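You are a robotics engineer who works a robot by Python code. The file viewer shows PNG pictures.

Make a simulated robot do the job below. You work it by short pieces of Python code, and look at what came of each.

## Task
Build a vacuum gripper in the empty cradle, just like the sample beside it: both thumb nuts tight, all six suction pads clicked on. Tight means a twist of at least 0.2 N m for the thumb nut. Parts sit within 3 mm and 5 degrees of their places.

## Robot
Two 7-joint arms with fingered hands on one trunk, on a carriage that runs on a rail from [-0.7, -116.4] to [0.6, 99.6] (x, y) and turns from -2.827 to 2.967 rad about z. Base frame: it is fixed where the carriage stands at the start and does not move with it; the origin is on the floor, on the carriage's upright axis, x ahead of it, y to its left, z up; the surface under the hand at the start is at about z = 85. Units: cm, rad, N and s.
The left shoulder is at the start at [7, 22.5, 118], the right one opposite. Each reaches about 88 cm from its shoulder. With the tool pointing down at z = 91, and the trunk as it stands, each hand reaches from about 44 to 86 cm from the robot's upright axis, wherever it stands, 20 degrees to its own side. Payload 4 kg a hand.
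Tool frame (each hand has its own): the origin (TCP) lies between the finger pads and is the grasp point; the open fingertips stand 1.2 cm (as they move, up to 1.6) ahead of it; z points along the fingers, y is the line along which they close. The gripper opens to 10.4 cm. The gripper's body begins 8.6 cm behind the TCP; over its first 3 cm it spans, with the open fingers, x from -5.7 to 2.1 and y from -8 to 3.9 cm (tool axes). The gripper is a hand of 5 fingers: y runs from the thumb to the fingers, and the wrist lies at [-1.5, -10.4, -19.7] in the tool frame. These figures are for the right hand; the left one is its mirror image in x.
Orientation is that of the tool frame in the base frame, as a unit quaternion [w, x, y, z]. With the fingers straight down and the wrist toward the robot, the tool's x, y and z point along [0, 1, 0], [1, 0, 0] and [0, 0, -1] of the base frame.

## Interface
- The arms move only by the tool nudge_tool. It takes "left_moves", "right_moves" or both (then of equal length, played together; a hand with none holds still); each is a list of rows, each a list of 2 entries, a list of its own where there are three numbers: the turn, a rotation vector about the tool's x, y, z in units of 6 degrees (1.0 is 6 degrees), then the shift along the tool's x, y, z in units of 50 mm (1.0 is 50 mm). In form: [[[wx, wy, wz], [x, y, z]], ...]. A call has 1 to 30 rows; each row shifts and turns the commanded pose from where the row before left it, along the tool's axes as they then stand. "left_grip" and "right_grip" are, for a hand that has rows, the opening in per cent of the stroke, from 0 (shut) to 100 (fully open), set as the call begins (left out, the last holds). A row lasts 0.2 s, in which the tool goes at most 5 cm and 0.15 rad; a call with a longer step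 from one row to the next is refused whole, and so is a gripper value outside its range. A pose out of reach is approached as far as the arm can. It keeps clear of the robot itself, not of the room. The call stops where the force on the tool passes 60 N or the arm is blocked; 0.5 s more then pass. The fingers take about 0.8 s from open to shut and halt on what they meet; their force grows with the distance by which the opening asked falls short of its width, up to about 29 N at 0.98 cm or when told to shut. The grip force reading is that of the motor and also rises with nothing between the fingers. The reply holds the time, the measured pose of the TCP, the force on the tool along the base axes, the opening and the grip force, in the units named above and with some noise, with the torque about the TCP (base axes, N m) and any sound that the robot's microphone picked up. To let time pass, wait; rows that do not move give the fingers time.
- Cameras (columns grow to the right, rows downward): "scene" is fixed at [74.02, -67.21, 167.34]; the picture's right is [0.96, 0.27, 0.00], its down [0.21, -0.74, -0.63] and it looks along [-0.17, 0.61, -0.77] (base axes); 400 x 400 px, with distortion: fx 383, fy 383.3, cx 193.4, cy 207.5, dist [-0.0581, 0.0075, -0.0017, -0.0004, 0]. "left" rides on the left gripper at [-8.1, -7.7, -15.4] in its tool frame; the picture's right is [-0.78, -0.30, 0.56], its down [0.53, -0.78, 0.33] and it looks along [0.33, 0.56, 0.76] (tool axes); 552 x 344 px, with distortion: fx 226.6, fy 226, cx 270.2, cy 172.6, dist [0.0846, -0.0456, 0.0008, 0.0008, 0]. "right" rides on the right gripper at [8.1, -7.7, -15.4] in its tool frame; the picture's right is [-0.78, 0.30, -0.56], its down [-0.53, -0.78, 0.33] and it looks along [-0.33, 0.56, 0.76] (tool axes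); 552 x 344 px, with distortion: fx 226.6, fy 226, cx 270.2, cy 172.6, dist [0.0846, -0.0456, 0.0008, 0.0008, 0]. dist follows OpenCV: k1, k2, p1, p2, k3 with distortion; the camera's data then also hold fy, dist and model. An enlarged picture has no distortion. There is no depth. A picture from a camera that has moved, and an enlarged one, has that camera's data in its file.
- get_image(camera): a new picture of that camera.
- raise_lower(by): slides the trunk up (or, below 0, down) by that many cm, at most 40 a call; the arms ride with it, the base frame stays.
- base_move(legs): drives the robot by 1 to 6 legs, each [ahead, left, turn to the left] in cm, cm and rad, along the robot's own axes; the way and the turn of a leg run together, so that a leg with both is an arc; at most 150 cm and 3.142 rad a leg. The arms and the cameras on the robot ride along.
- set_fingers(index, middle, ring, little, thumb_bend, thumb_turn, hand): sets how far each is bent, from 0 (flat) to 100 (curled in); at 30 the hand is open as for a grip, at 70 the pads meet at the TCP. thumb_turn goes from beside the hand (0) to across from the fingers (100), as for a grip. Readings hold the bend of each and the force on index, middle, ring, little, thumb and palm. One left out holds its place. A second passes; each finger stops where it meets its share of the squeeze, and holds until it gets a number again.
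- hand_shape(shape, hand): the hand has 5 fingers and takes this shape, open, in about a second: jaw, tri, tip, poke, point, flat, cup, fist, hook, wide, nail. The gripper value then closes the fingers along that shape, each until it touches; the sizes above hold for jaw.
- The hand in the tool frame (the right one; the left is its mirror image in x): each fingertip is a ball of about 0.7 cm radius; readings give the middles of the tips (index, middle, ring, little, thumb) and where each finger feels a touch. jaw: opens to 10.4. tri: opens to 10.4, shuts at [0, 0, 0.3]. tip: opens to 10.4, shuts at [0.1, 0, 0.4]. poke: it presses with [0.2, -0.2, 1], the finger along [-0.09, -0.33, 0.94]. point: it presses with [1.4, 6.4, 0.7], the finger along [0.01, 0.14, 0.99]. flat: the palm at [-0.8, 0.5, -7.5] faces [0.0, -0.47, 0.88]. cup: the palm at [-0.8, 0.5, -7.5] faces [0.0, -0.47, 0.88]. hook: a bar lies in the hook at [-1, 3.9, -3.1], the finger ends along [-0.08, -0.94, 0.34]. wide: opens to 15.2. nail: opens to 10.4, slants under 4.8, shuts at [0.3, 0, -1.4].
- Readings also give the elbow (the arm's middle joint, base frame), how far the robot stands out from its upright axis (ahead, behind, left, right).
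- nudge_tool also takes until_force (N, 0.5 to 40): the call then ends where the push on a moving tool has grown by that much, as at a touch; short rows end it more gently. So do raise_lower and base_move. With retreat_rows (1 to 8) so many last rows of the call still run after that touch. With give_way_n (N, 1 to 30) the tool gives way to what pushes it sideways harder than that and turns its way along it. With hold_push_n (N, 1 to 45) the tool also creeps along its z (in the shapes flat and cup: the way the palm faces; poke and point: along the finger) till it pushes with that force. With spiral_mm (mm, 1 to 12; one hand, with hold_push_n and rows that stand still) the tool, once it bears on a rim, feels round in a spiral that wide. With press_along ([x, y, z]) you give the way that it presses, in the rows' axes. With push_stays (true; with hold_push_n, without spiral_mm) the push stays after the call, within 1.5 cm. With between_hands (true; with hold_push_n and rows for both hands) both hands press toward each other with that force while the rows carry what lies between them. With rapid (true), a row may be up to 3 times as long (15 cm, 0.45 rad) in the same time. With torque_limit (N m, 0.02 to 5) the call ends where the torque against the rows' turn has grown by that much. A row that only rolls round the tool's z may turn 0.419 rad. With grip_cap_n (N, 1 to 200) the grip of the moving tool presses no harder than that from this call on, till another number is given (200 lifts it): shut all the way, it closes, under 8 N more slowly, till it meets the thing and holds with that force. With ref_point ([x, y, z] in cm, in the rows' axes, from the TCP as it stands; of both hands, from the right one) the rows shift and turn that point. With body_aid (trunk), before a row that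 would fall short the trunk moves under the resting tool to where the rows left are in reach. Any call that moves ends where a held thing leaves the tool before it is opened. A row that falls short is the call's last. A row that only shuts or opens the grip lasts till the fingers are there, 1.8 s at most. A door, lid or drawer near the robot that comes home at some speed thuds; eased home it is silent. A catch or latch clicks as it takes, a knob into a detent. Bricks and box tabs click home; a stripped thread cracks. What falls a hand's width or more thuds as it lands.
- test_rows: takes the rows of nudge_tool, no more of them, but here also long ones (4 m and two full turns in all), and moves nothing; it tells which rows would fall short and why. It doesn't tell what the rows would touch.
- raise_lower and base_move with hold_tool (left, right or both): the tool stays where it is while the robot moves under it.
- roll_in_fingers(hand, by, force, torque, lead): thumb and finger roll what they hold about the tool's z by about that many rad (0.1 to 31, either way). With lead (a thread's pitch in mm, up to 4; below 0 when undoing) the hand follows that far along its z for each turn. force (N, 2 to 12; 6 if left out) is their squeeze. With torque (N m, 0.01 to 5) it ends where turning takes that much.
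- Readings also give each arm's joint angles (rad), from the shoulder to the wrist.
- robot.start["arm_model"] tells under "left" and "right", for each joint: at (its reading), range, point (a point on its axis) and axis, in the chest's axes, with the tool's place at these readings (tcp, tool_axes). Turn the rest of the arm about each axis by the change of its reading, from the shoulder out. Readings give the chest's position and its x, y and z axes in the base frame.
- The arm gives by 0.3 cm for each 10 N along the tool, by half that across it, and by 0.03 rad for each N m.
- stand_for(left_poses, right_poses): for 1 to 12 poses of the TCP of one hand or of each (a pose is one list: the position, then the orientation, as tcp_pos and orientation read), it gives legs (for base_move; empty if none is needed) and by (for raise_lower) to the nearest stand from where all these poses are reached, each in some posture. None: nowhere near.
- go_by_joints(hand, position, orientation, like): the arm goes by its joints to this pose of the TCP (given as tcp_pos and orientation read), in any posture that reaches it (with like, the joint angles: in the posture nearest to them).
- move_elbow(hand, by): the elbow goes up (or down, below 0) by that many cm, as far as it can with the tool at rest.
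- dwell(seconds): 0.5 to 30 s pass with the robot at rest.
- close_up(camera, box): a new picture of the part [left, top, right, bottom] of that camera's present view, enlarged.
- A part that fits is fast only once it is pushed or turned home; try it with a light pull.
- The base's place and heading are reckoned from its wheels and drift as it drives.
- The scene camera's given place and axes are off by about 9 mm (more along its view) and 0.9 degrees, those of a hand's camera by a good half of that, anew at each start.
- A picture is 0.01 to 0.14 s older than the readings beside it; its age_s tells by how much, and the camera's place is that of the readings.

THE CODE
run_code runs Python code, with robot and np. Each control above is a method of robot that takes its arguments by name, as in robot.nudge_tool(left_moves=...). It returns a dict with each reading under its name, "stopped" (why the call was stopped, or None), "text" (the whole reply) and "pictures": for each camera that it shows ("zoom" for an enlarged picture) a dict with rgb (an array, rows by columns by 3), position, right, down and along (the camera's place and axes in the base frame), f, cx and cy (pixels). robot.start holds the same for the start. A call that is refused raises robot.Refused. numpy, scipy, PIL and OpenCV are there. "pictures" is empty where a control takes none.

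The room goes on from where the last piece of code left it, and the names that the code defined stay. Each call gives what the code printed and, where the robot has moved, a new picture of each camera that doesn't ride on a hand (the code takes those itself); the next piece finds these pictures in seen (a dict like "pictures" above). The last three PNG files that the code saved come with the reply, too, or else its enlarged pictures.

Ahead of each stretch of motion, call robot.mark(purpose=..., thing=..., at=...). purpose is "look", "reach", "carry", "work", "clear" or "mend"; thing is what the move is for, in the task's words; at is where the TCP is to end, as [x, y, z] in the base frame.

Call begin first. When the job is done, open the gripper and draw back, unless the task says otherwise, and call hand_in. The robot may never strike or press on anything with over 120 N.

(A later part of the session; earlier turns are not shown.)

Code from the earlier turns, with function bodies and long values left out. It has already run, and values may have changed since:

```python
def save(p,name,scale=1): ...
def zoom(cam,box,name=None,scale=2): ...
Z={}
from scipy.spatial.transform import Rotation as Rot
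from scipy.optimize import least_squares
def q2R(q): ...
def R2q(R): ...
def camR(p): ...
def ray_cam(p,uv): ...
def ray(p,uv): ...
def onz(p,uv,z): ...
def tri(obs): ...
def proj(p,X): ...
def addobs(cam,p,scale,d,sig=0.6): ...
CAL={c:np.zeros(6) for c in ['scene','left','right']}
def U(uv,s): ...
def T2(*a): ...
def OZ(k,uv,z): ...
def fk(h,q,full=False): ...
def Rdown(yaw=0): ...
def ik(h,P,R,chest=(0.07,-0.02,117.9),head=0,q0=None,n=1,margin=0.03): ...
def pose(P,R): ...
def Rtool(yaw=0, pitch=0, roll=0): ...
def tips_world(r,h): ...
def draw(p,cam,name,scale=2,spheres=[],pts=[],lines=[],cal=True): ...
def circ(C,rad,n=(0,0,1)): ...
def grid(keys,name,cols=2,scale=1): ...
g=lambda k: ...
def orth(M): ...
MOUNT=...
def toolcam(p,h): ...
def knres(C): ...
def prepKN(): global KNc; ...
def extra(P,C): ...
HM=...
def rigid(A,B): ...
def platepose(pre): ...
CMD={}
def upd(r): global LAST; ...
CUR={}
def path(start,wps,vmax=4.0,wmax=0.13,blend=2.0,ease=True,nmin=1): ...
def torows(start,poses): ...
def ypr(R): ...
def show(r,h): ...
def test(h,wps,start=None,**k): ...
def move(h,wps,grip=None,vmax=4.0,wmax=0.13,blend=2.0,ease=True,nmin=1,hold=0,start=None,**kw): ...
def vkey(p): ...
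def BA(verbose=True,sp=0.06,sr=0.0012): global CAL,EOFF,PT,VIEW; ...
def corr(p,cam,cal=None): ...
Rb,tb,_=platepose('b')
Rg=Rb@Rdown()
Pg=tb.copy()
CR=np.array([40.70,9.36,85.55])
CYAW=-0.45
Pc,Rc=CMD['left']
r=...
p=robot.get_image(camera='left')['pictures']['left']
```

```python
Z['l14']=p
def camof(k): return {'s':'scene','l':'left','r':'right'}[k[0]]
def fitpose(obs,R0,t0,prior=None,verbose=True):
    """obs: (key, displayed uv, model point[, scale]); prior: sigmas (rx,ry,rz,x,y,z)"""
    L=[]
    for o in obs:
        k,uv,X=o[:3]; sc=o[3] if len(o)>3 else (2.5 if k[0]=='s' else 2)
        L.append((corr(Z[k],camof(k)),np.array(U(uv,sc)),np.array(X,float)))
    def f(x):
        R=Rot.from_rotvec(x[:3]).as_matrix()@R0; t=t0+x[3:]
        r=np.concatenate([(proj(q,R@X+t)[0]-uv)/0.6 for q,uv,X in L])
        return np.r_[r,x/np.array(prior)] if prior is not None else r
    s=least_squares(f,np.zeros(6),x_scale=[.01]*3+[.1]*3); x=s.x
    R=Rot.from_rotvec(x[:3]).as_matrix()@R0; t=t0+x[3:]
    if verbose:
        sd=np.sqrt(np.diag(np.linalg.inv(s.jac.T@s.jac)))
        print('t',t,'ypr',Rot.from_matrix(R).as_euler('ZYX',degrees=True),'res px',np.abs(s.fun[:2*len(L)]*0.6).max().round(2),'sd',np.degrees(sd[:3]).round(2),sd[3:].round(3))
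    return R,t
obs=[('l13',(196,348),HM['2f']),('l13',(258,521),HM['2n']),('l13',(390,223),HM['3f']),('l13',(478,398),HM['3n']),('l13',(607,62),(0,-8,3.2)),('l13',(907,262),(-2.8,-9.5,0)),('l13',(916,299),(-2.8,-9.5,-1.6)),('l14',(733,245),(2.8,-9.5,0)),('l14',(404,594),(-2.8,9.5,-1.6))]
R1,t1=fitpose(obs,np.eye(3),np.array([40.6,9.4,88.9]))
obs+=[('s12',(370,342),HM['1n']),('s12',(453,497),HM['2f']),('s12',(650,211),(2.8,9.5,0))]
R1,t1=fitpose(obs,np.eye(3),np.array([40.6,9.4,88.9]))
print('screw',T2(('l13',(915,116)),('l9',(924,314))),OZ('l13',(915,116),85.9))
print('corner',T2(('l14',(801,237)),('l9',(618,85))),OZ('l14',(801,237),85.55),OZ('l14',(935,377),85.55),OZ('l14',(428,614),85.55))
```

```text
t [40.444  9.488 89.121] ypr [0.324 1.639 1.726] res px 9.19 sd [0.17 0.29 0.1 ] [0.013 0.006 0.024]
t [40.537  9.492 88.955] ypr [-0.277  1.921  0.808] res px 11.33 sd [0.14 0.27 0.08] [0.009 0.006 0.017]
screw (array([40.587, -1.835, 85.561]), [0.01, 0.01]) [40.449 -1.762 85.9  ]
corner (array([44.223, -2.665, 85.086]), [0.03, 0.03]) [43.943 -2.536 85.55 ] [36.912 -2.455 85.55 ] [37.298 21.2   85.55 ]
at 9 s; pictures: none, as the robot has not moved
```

```python
def resid(obs,R,t):
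    for o in obs:
        k,uv,X=o[:3]; sc=o[3] if len(o)>3 else (2.5 if k[0]=='s' else 2)
        print(k,uv,((proj(corr(Z[k],camof(k)),R@np.array(X,float)+t)[0]-U(uv,sc))*sc).round(1))
R1,t1=fitpose(obs[:5]+obs[8:9],np.eye(3),np.array([40.6,9.4,88.9])); resid(obs,R1,t1)
print(Z['l13']['position'],Z['l14']['position'])
Z['l15']=zoom('left',[340,105,480,225],'a.png',2)
Z['l16']=zoom('left',[170,240,320,330],'b.png',2)
```

```text
t [40.587  9.603 88.864] ypr [0.783 3.335 3.89 ] res px 6.47 sd [0.33 0.39 0.21] [0.023 0.016 0.043]
l13 (196, 348) [-2.1  1.9]
l13 (258, 521) [-6.7 -4. ]
l13 (390, 223) [0.2 7.7]
l13 (478, 398) [-4.  -3.1]
l13 (607, 62) [ 6.5 -2.1]
l13 (907, 262) [-16.    5.8]
l13 (916, 299) [-18.5  11.8]
l14 (733, 245) [-2.2 10.9]
l14 (404, 594) [12.9  2.7]
s12 (370, 342) [ -4.2 -15.2]
s12 (453, 497) [0.8 1.2]
s12 (650, 211) [ -6.  -22.4]
[ 32.86   1.34 104.47] [ 32.86   1.34 104.47]
at 9 s; pictures: a.png, b.png
```

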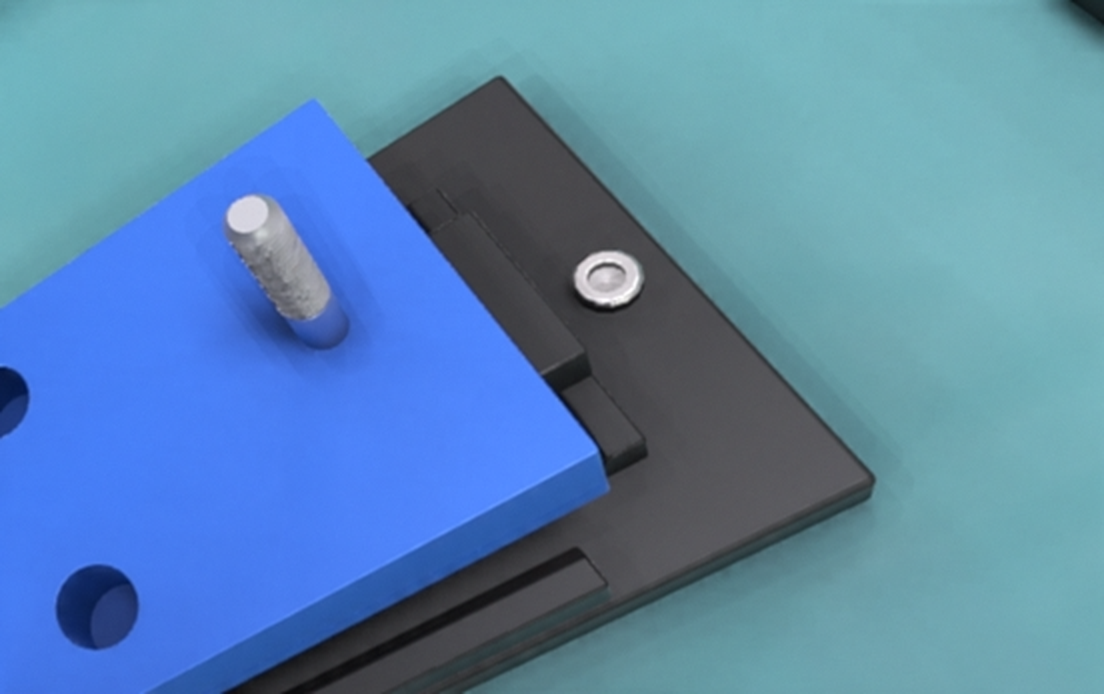

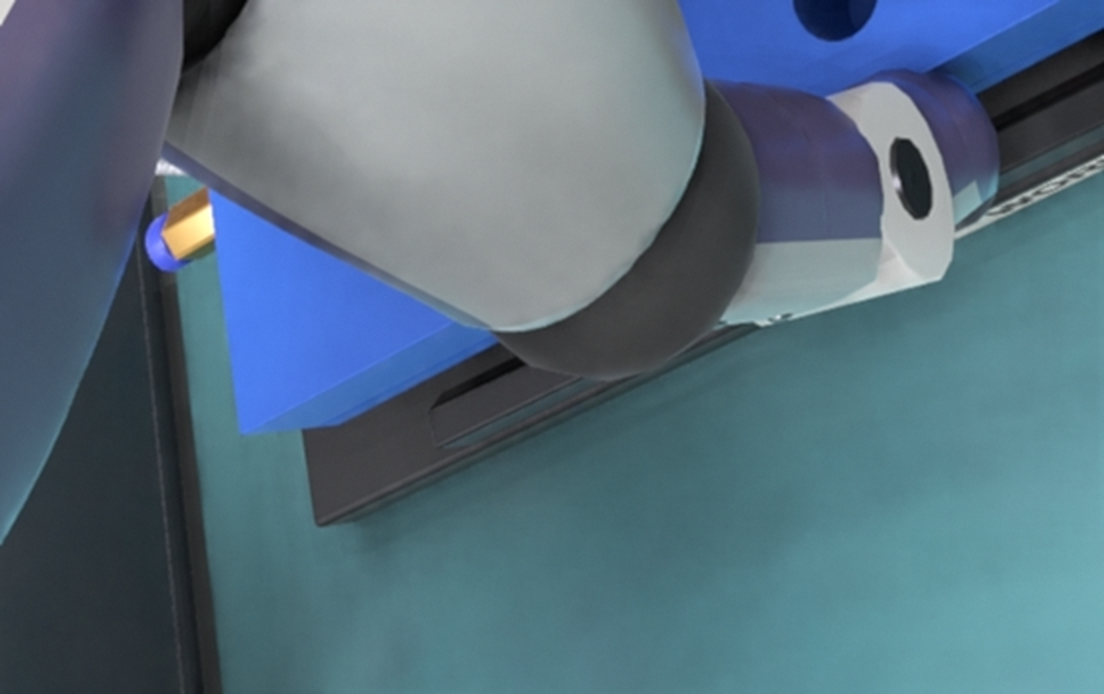

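```python
obs=[('l13',(196,348),HM['2f']),('l13',(258,521),HM['2n']),('l13',(390,223),HM['3f']),('l13',(478,398),HM['3n']),('l15',(247,214),(0,-8,3.2)),('l15',(599,449),(-2.8,-9.5,0)),('l15',(610,487),(-2.8,-9.5,-1.6)),('l15',(314,98),(2.8,-9.5,0)),('l16',(241,434),(-2.8,9.5,0)),('l16',(334,425),(-2.8,9.5,-1.6))]
R1,t1=fitpose(obs,np.eye(3),np.array([40.6,9.4,88.9]))
obc=[('l15',(500,74),(3.55,-11.9,0)),('l15',(875,478),(-3.55,-11.9,0)),('l16',(315,525),(-3.55,11.9,0))]
R2,t2=fitpose(obc,np.eye(3),CR,prior=[.002,.002,1,1,1,.1])
print(OZ('l15',(500,74),85.55),OZ('l15',(875,478),85.55),OZ('l16',(315,525),85.55))
R3,t3=fitpose([('s12',(370,342),HM['1n']),('s12',(453,497),HM['2f']),('s12',(650,211),(2.8,9.5,0))],R1,t1,prior=[.002,.002,1,1,1,.1])
```

```text
t [40.481  9.471 88.98 ] ypr [-0.221  0.011 -0.412] res px 1.81 sd [0.09 0.2  0.05] [0.007 0.005 0.016]
t [40.545  9.395 85.652] ypr [-0.578 -0.022 -0.043] res px 0.4 sd [0.1  0.11 0.05] [0.01  0.011 0.02 ]
[44.053 -2.564 85.55 ] [36.889 -2.494 85.55 ] [37.135 21.423 85.55 ]
t [40.647  9.451 88.974] ypr [-0.064  0.006 -0.417] res px 0.16 sd [0.11 0.11 0.27] [0.05  0.103 0.097]
at 9 s; pictures: none, as the robot has not moved
```

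```python
def Rz(d): return Rot.from_euler('z',d,degrees=True).as_matrix()
def Rx(d): return Rot.from_euler('x',d,degrees=True).as_matrix()
def Ry(d): return Rot.from_euler('y',d,degrees=True).as_matrix()
Pc,Rc=CMD['left']; Rn=Rz(-0.3)@Rx(0.3)@Rc; d=np.array([0.09,-0.04,0])
r=move('left',[(Pc+d+[0,0,-0.4],Rn),(Pc+d+[0,0,-2.2],Rn)],vmax=0.35,ease=False,until_force=7)
print(r['text'][:900]); print(r['left_elbow'])
Z['l17']=zoom('left',[250,110,480,290],'a.png',2)
```

```text
left t 10.5 stop stopped in row 7 (left hand): the force on the tool changed by as much as was asked; the commanded pose now lies on the row's line, as far along as the tool got pos [40.74, 9.28, 87.62] ypr [-0.8 -0.1  0.2] F [0.8, -0.4, -1.7] T [0.01, -0.08, 0.02] w 4.64 gf 17.5 ff [9.1, 11.2, 0.1, 0.1, 17.8, 0.0]
   rows 7 err [-0.05 -0.04  0.72] [-0.06 -0.08 -0.06]
time_s: 10.5
left_tcp_pos: [40.74, 9.28, 87.62]
left_orientation: [-0.001, 0.712, 0.702, 0.002]
left_wrist_force: [0.8, -0.4, -1.7]
left_ft_torque: [0.01, -0.08, 0.02]
left_width: 4.64
left_gripper_force: 17.5
left_shape: tri
left_bend: [52.0, 53.0, 100.0, 100.0, 52.0, 100.0]
left_finger forces: [9.1, 11.2, 0.1, 0.1, 17.8, 0.0]
left_fingertips: [[-0.78, 2.98, 0.4], [0.79, 3.03, 0.47], [2.49, -0.47, -6.51], [3.64, -0.66, -7.05], [0.08, -3.6, 0.35]]
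left_touch: [[-0.78, 2.55, 0.5], [0.88, 2.53, 0.56], -, -, [-0.05, -3.13, 0.32]]
left_joint angles: [0.492, 0.508, -0.911, 2.384, 0.183, -1.871, 1.038]
left_elbow: [22.63, 37.93, 91.62]
right_tcp_pos: [54.91, -29.99, 118.22]
right_orientation: [-0.001, 0.707, 0.707, 0.0]
right_wrist_force: [1.0, 0.5, 0.7]
right_ft_torque: [0.01, 0.01, 0.0]
right_width: 10.38
right_gripper_force: 0.0
right_shape: jaw
right_bend: [30.0, 30.0, 30.0, 30.0, 30.0, 97
[22.63, 37.93, 91.62]
at 11 s; pictures: scene, a.png
```

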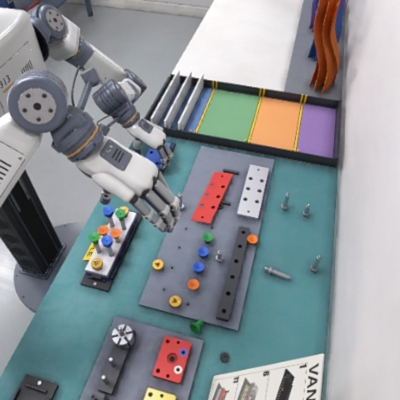

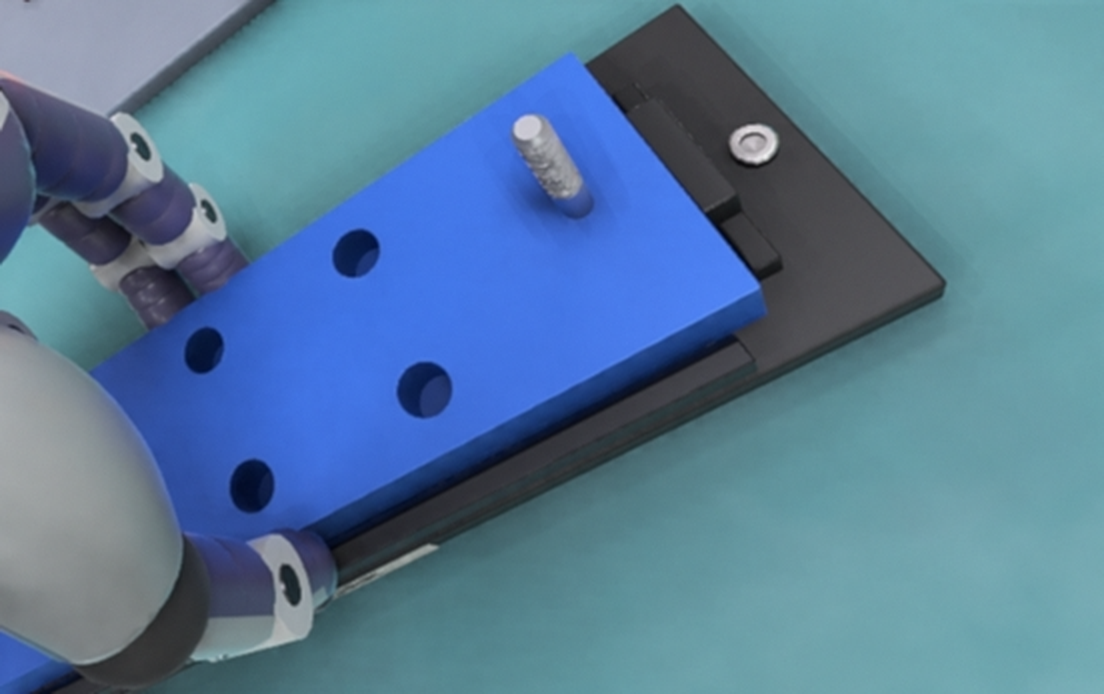

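```python
obs=[('l17',(204,350),HM['2f']),('l17',(252,485),HM['2n']),('l17',(356,253),HM['3f']),('l17',(424,389),HM['3n']),('l17',(527,128),(0,-8,3.2)),('l17',(760,285),(-2.8,-9.5,0)),('l17',(768,317),(-2.8,-9.5,-1.6)),('l17',(569,53),(2.8,-9.5,0))]
R1,t1=fitpose(obs,np.eye(3),np.array([40.6,9.4,87.6]))
print(OZ('l17',(679,4),85.55),OZ('l17',(946,282),85.55))
print('wall top',T2(('l17',(756,355)),('l15',(608,581))),[OZ('l17',(756,355),z) for z in (86.15,86.35)],OZ('l17',(756,369),85.55))
Z['l18']=zoom('left',[270,210,362,270],'a.png',2)
Z['l19']=zoom('left',[360,150,452,210],'b.png',2)
Z['s13']=zoom('scene',[135,130,185,180],'c.png',2.5)
```

```text
t [40.633  9.329 87.742] ypr [-0.628  0.558  0.519] res px 1.08 sd [0.23 0.31 0.14] [0.018 0.008 0.032]
[44.156 -2.597 85.55 ] [37.    -2.533 85.55 ]
wall top (array([35.601,  0.93 , 93.033]), [0.05, 0.05]) [array([37.203,  0.408, 86.15 ]), array([37.157,  0.422, 86.35 ])] [37.136  0.505 85.55 ]
at 11 s; pictures: a.png, b.png, c.png
```

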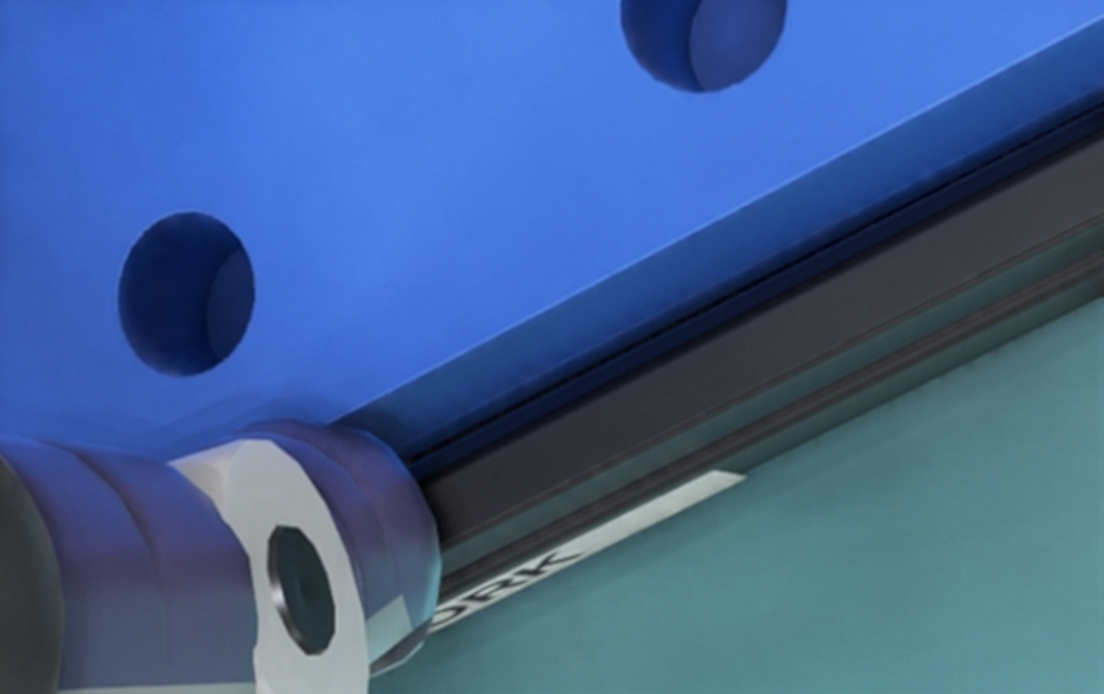

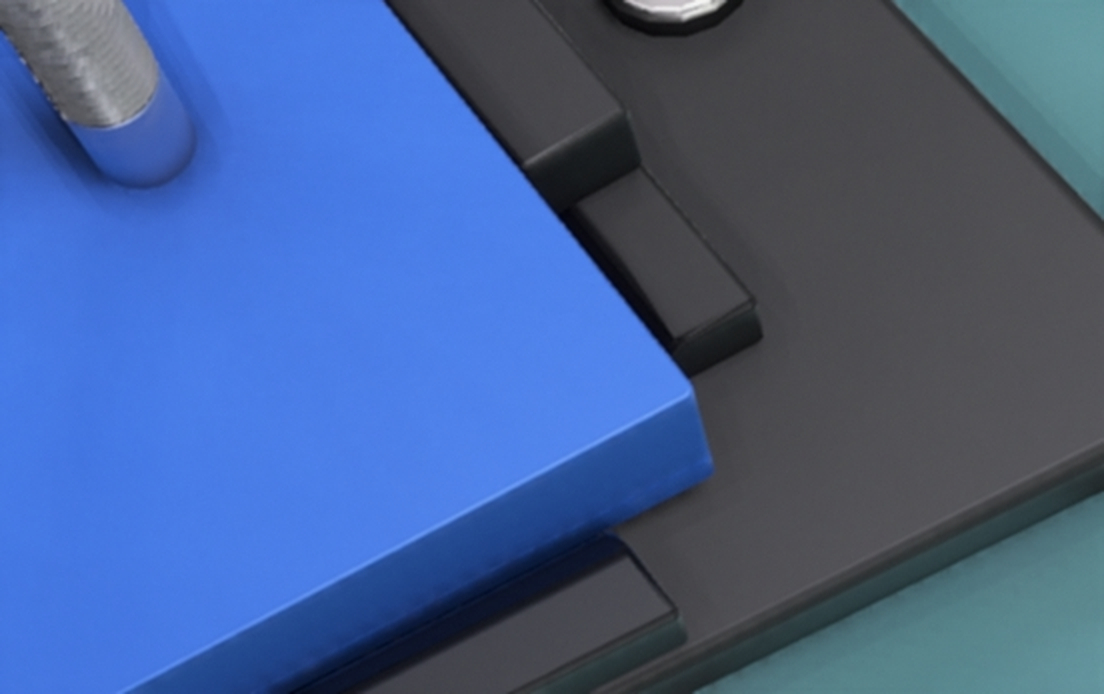

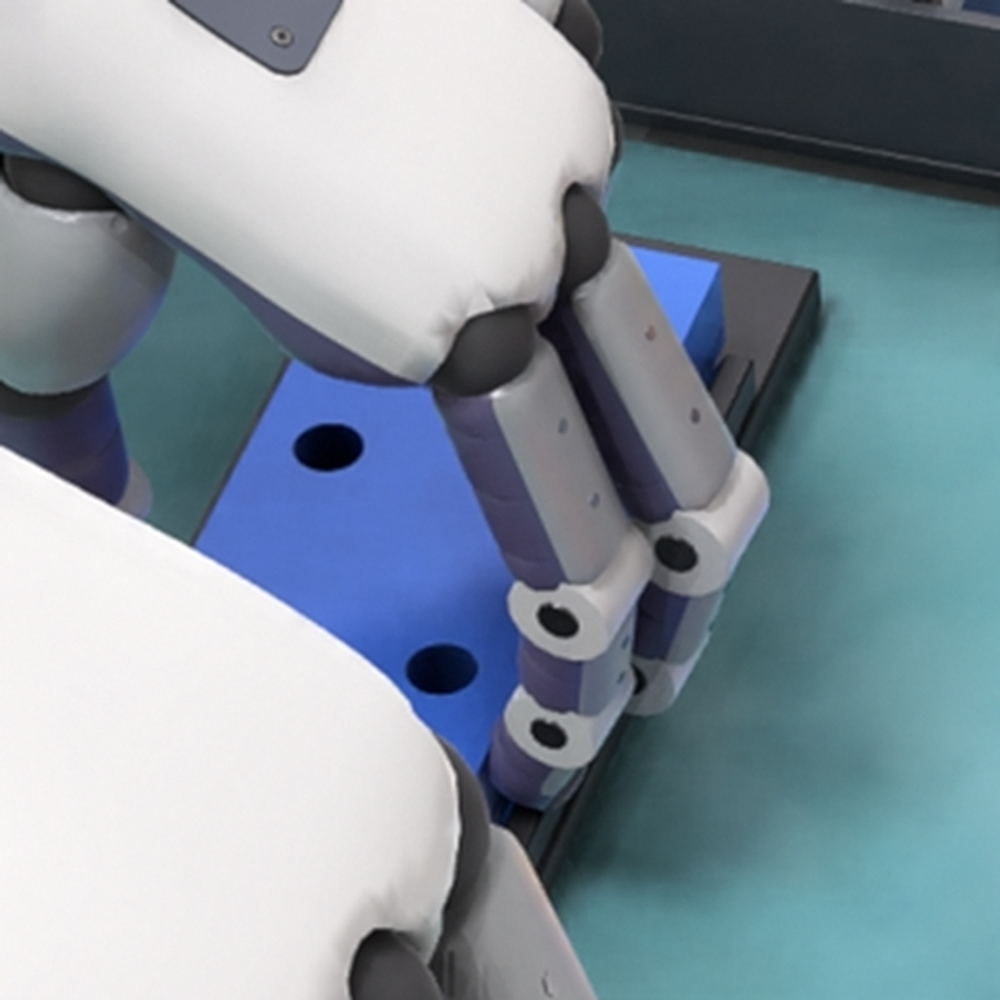

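```python
r=move('left',[CUR['left']],grip=0,grip_cap_n=1.5,hold=2)
robot.mark(purpose="clear",thing="blue base",at=[42.5,8.5,94.0])
Pc,Rc=CUR['left']
r=move('left',[(Pc+[0,0,0.1],Rc)],grip=64,hold=1)
Z['l20']=zoom('left',[250,110,480,290],'a.png',2)
```

```text
left t 11.7 stop None pos [40.74, 9.29, 87.65] ypr [-1.   0.1  0.2] F [-0.6, -1.0, -2.3] T [0.01, -0.04, 0.03] w 5.09 gf 2.0 ff [1.4, 2.6, 0.1, 0.0, 3.3, 0.0]
   rows 3 err [0.   0.01 0.03] [ 0.    0.16 -0.16]
left t 12.6 stop None pos [40.89, 9.22, 87.92] ypr [-0.9  0.   0.2] F [0.2, 0.4, 0.6] T [-0.01, 0.01, -0.01] w 6.76 gf 0.0 ff [0.0, 0.0, 0.0, 0.0, 0.1, 0.0]
   rows 2 err [ 0.15 -0.07  0.17] [-0.08 -0.08  0.08]
at 13 s; pictures: scene, a.png
```

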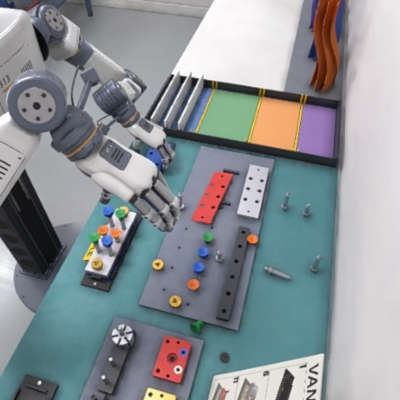

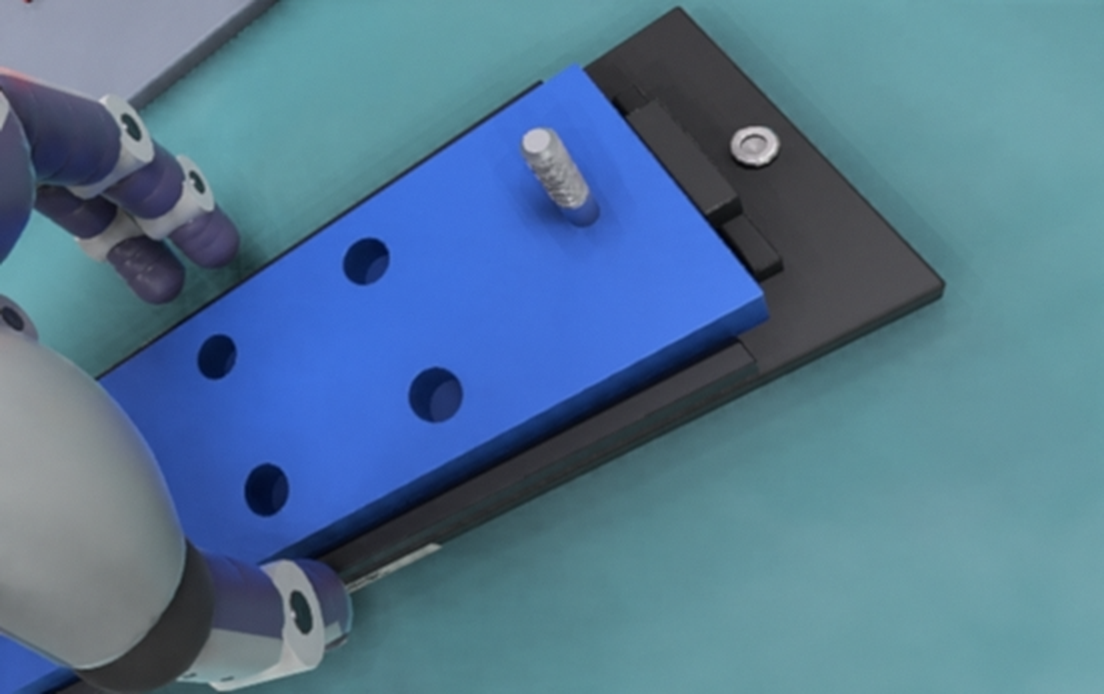

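```python
obs=[('l20',(217,357),HM['2f']),('l20',(267,489),HM['2n']),('l20',(366,261),HM['3f']),('l20',(435,394),HM['3n']),('l20',(537,141),(0,-8,3.2)),('l20',(763,293),(-2.8,-9.5,0)),('l20',(770,320),(-2.8,-9.5,-1.6)),('l20',(581,66),(2.8,-9.5,0))]
R1,t1=fitpose(obs,np.eye(3),np.array([40.6,9.4,87.2]))
print(OZ('l20',(680,6),85.55),OZ('l20',(946,284),85.55))
Rk,tk,_=platepose('g'); Rg=Rk@Rdown()
Pc,Rc=CMD['left']
wps=[(Pc+[0,0,5],Rc),(tk+Rk@[0,0,8],Rg),(tk+Rk@[0,0,3.2],Rg)]
print(test('left',wps))
robot.mark(purpose="reach",thing="red gasket",at=[float(v) for v in tk+Rk@[0,0,0.6]])
r=move('left',wps,vmax=3.5,blend=3)
print(r['left_fingertips'],r['left_elbow'])
Z['s14']=zoom('scene',[175,150,245,220],'b.png',2.5)
Z['s15']=zoom('scene',[125,130,195,200],'c.png',2.5)
Z['l21']=zoom('left',[230,100,450,300],'a.png',2)
```

```text
t [40.577  9.401 87.178] ypr [-0.488  0.78   0.526] res px 1.92 sd [0.24 0.32 0.14] [0.019 0.008 0.034]
[44.017 -2.487 85.55 ] [36.909 -2.411 85.55 ]
every row is in reach
left fingertips at the last pose, as now bent (base frame): [[63.8, 1.1, 90.0], [64.1, 2.8, 89.9], [58.4, 5.1, 95.0], [58.4, 6.4, 95.8], [56.0, 2.9, 88.4]]
left t 15.3 stop None pos [60.19, 2.41, 89.81] ypr [ -6.4 -12.    0. ] F [-0.7, 0.0, -0.3] T [-0.01, 0.0, 0.0] w 6.73 gf 0.0 ff [0.0, 0.0, 0.0, 0.0, 0.1, 0.0]
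   rows 11 err [ 0.18 -0.08  0.24] [-0.08  0.02  0.16]
[[-0.92, 3.94, 0.35], [0.83, 4.01, 0.44], [2.5, -0.66, -5.5], [3.6, -0.79, -6.24], [-0.05, -4.03, 0.31]] [30.77, 30.97, 95.22]
at 15 s; pictures: scene, b.png, c.png, a.png
```

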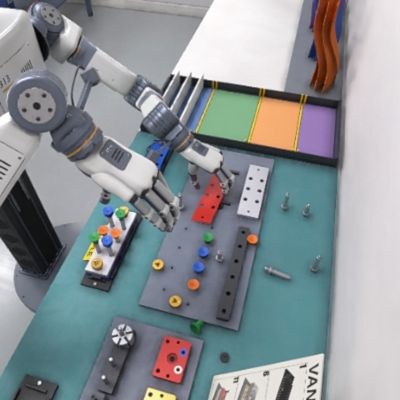

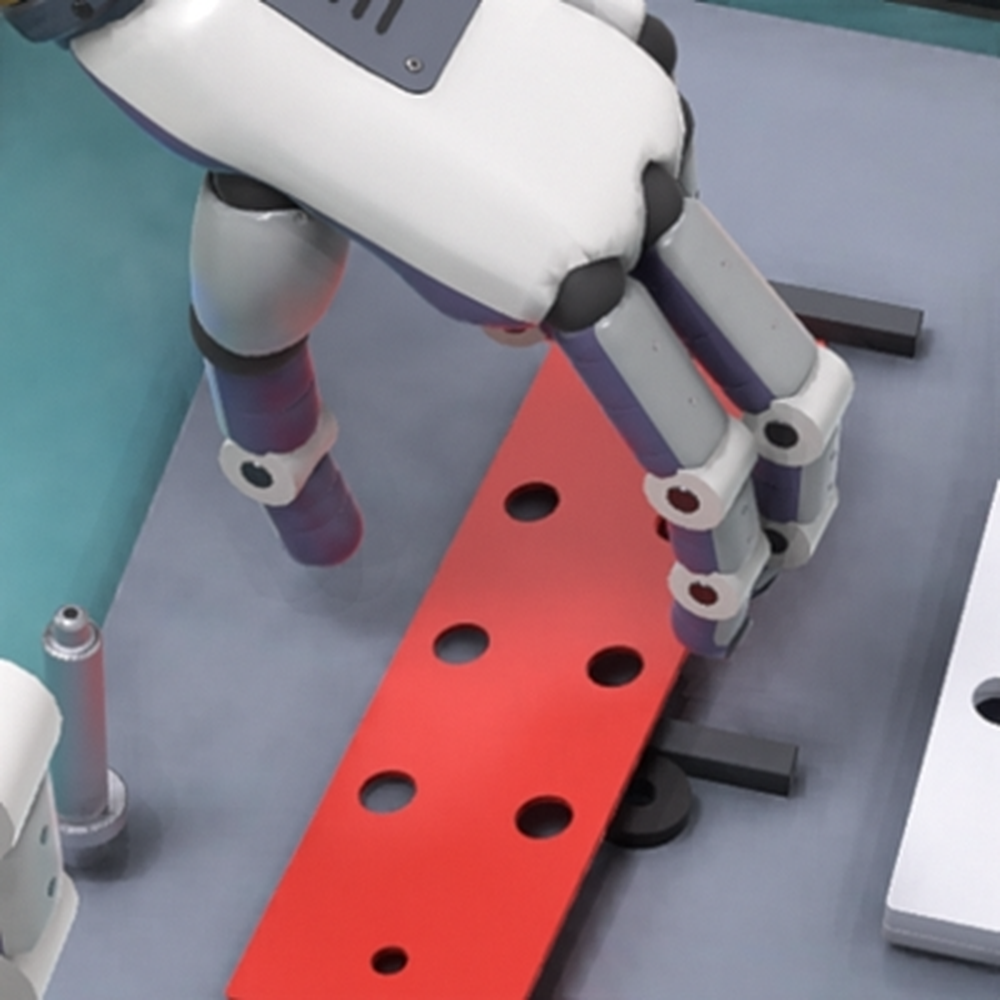

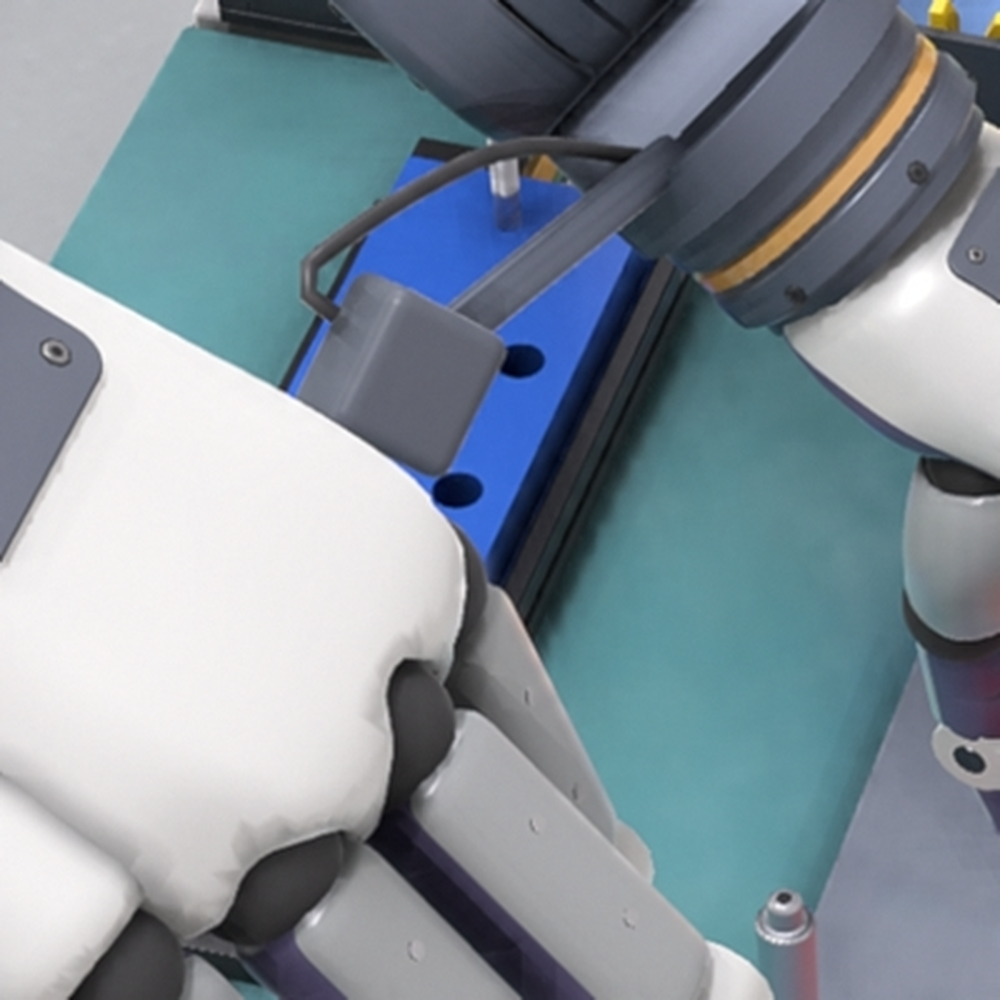

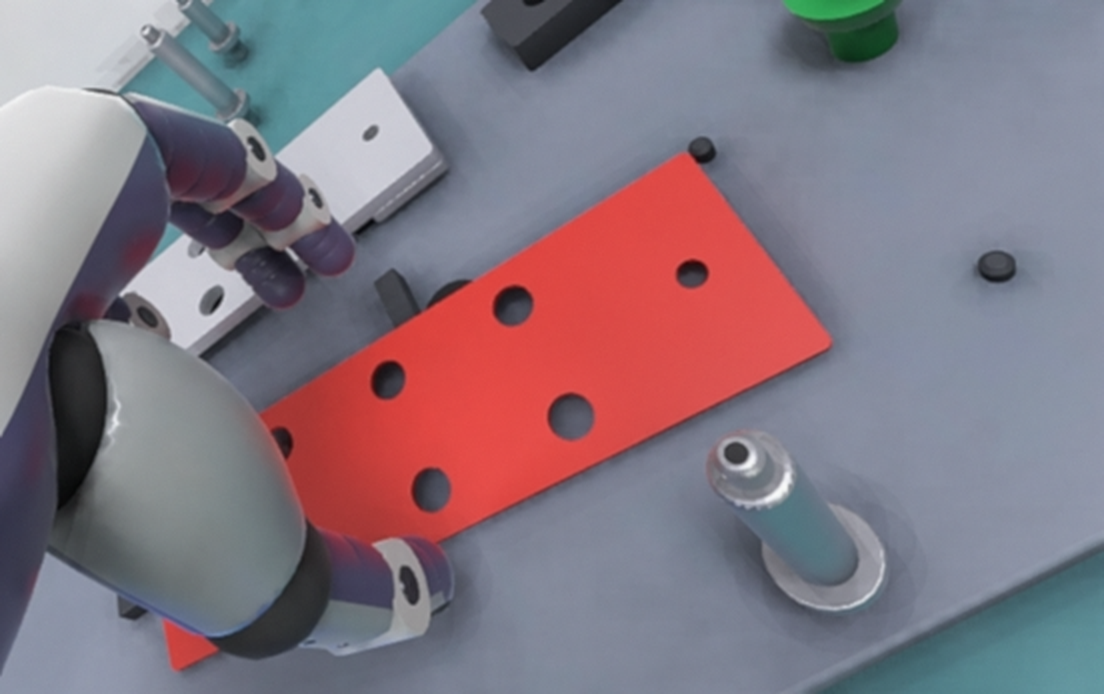

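```python
addobs('left',Z['l21'],2,dict(gB=(692,273),g3f=(513,305),g3n=(570,416),g2f=(388,379),g2n=(431,489),L0=(735,453),wB=(370,132),w2n=(211,300)))
s=BA()
Rk,tk,_=platepose('g'); print(tk,Rot.from_matrix(Rk).as_euler('ZYX',degrees=True))
for y in [25.0,25.5]:
    o,d=ray(corr(Z['s9'],'scene'),U((165,488),2.5)); print('divider top',o+d*(y-o[1])/d[1])
o,d=ray(corr(Z['s9'],'scene'),U((72,540),2.5)); print('wall top',o+d*(24.4-o[1])/d[1])
Z['s16']=zoom('scene',[183,170,207,194]); Z['s17']=zoom('scene',[213,177,237,201])
grid([g('s16'),g('s17')],'a.png',scale=1.5)
Z['l22']=zoom('left',[270,235,340,300]); save({'rgb':g('l22')},'b.png',2)
print(LAST['left_joint angles']); 
P,R,pts=fk('left',LAST['left_joint angles'],True); print(np.array(pts)+LAST['chest position'])
print(test('left',[(tk+Rk@[0,0,0.6],Rg)]))
```

```text
rms 0.23927293137535788 views 0.45251596459382365 epoch [-0.  0.  0.]
scene [-0.004  0.004  0.008  0.281 -0.538  2.   ] +- [0.002 0.003 0.002 0.237 0.206 0.141]
left [-0.008 -0.003  0.003 -0.538 -0.003  0.206] +- [0.003 0.002 0.002 0.058 0.066 0.081]
right [ 0.     0.004 -0.001 -0.136 -0.127 -0.679] +- [0.003 0.003 0.002 0.072 0.071 0.111]
[60.683  2.402 86.464] [ -6.557 -12.039   0.097]
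divider top [35.332 25.    90.681]
divider top [35.119 25.5   90.264]
wall top [32.18  24.4   88.438]
[0.764, 0.297, -0.915, 1.805, 0.157, -1.445, 0.859]
[[  6.9    15.54  117.99 ]
 [  6.9    22.54  117.99 ]
 [ 13.641  25.523 110.948]
 [ 30.59   30.975  95.031]
 [ 36.568  22.945  97.978]
 [ 45.943   5.422 106.85 ]
 [ 50.078   4.955 103.245]]
every row is in reach
left fingertips at the last pose, as now bent (base frame): [[64.3, 1.0, 87.4], [64.5, 2.7, 87.4], [58.9, 5.1, 92.3], [58.8, 6.2, 92.9], [56.6, 2.9, 85.9]]
at 15 s; pictures: scene, a.png, b.png
```

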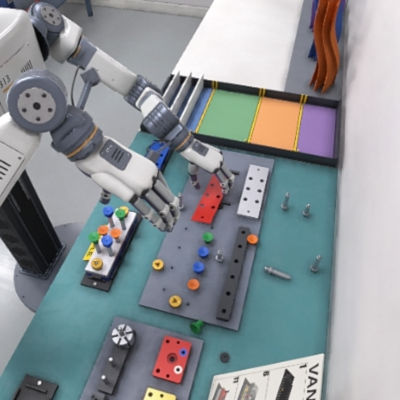

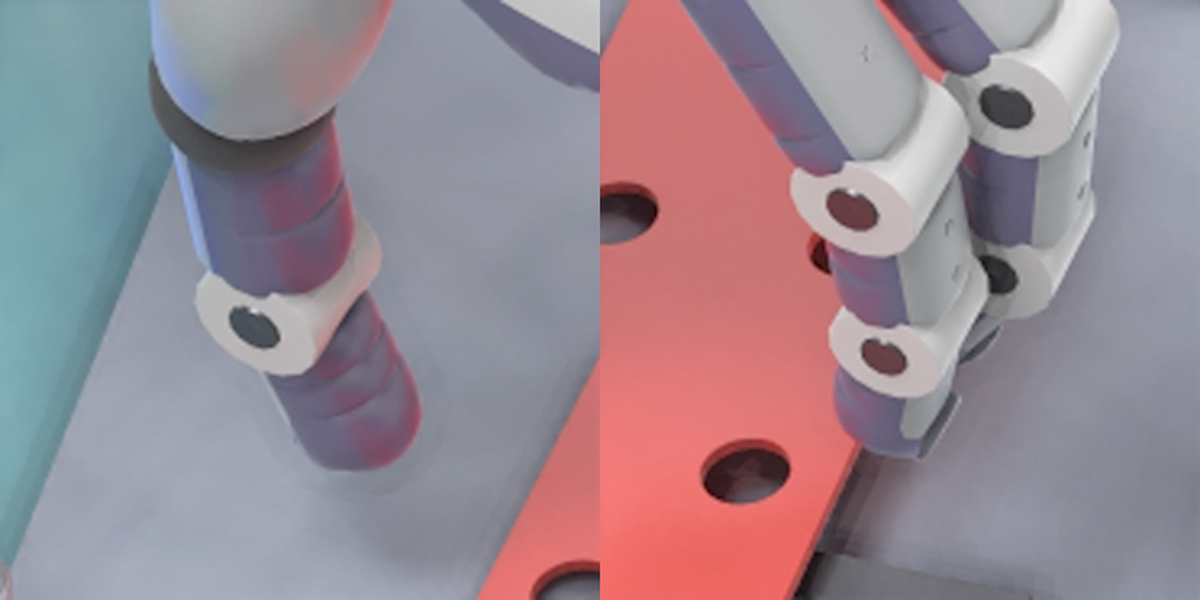

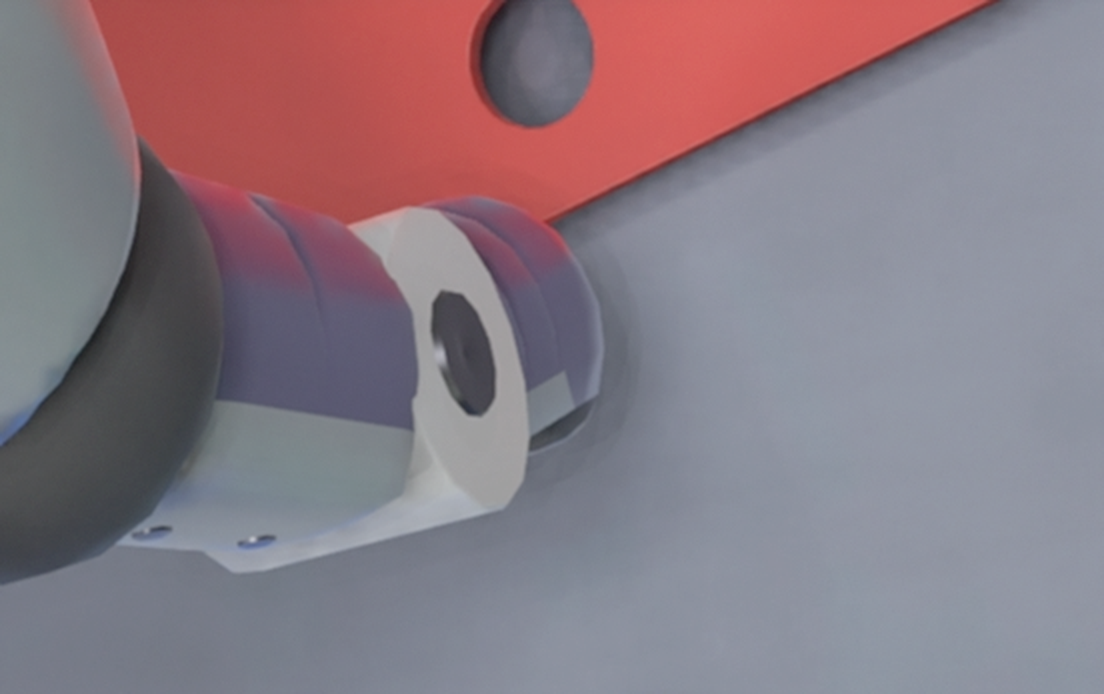

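```python
def tcp_from_pic(p,h):
    q=corr(p,h); Rc_=camR(q); c=CAL[h]
    Rm=MOUNT[h][1]@Rot.from_rotvec(c[:3]).as_matrix(); Pm=MOUNT[h][0]+MOUNT[h][1]@c[3:]
    R=Rc_@Rm.T; return q['position']-R@Pm,R
def tcp_raw(p,h):
    R=camR(p)@MOUNT[h][1].T; return np.array(p['position'])-R@MOUNT[h][0],R
print('BA',tcp_from_pic(Z['l21'],'left')[0],'pic',tcp_raw(Z['l21'],'left')[0],'read',CUR['left'][0],'cmd',CMD['left'][0])
print('BA',tcp_from_pic(Z['l8'],'left')[0],'pic',tcp_raw(Z['l8'],'left')[0],'read [49.61, 11.06, 91.98] cmd [49.60 10.88 92.05]')
print('BA',tcp_from_pic(Z['l1'],'left')[0],'pic',tcp_raw(Z['l1'],'left')[0],'read [60.47, 15.44, 108.56]')
r=robot.move_elbow(hand='left',by=6); upd(r); show(r,'left'); print(r['left_elbow'],r['left_joint angles'])
Z['l23']=zoom('left',[230,100,450,300])
draw(Z['l23'],'left','a.png',pts=[PT[k] for k in PT if k[0]=='g'],spheres=[(c,0.7) for c in tips_world(r,'left')])
print(tcp_raw(Z['l23'],'left')[0])
```

```text
BA [60.118  2.251 89.845] pic [60.13   2.2   89.903] read [60.19  2.41 89.81] cmd [60.01   2.494 89.568]
BA [49.547 11.052 92.107] pic [49.495 11.095 92.056] read [49.61, 11.06, 91.98] cmd [49.60 10.88 92.05]
BA [ 60.6    15.358 108.551] pic [ 60.659  15.376 108.527] read [60.47, 15.44, 108.56]
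left t 16.3 stop None pos [60.01, 2.4, 89.72] ypr [ -6.4 -12.    0.2] F [-0.1, 0.7, 0.3] T [0.02, 0.02, -0.04] w 6.73 gf 0.1 ff [0.0, 0.1, 0.1, 0.0, 0.0, 0.0]
[33.9, 34.42, 100.56] [0.967, 0.408, -1.176, 1.805, 0.293, -1.391, 1.093]
[60.108  2.234 89.736]
at 16 s; pictures: scene, a.png
```

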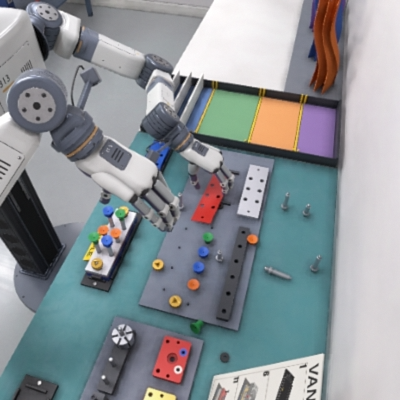

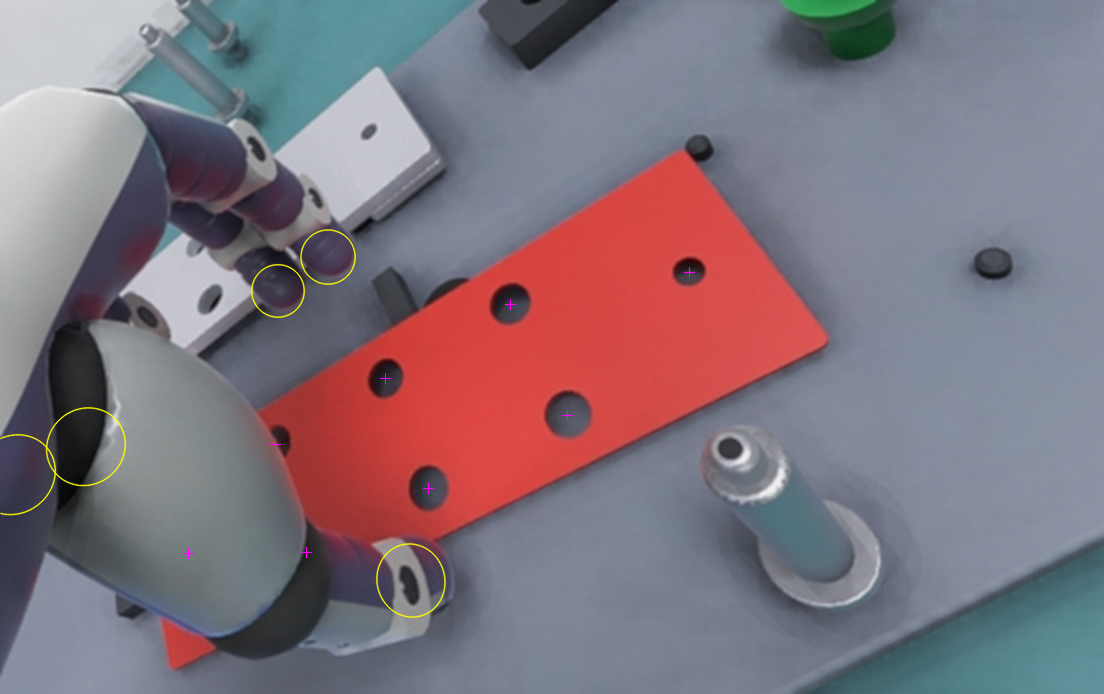

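```python
def actual(h):
    p=robot.get_image(camera=h)['pictures'][h]; P,R=tcp_raw(p,h)
    Rm=R@Rot.from_rotvec(0.35*Rot.from_matrix(R.T@CUR[h][1]).as_rotvec()).as_matrix()
    return 0.7*P+0.3*CUR[h][0],Rm
def go(h,wps,**k):
    """short moves, measured from where the tool actually stands"""
    r=move(h,wps,start=actual(h),**k); CMD[h]=None; return r
Rg=Rk@Ry(0.7)@Rdown()
r=go('left',[(tk+Rk@[0.18,0,1.9],Rg)],grip=53,vmax=0.7,hold=1)
r=go('left',[(tk+Rk@[0.18,0,0.5],Rg)],vmax=0.16,ease=False,until_force=3)
print(r['left_fingertips'],r.get('left_touch'),r['left_elbow'])
A=actual('left'); print('in gasket frame',Rk.T@(A[0]-tk))
Z['l24']=zoom('left',[250,150,400,300],'a.png',2)
Z['s18']=zoom('scene',[185,172,235,222],'b.png',2.5)
```

```text
left t 17.6 stop None pos [60.59, 2.5, 88.4] ypr [ -6.9 -11.6  -0.3] F [-0.1, -0.8, -0.1] T [-0.01, -0.03, 0.0] w 5.59 gf 0.1 ff [0.1, 0.1, 0.0, 0.1, 0.1, 0.0]
   rows 5 err [0.13 0.08 0.04] [-0.39 -0.17 -0.42]
left t 19.6 stop stopped in row 7 (left hand): the force on the tool changed by as much as was asked; the commanded pose now lies on the row's line, as far along as the tool got pos [60.56, 2.56, 87.83] ypr [ -6.8 -11.3   0.3] F [-0.3, 0.4, -0.1] T [0.01, 0.04, 0.03] w 5.61 gf 0.0 ff [0.0, 0.0, 0.0, 0.0, 0.3, 0.1]
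   rows 10 err [-0.19  0.17  0.84] [ 0.17  0.04 -0.2 ]
[[-0.91, 3.54, 0.47], [0.8, 3.49, 0.41], [2.5, -0.73, -5.5], [3.6, -0.77, -6.1], [-0.03, -3.55, 0.26]] [None, None, None, None, [-0.46, -3.96, 1.17]] [33.13, 34.03, 99.95]
in gasket frame [0.071 0.159 1.256]
at 20 s; pictures: scene, a.png, b.png
```

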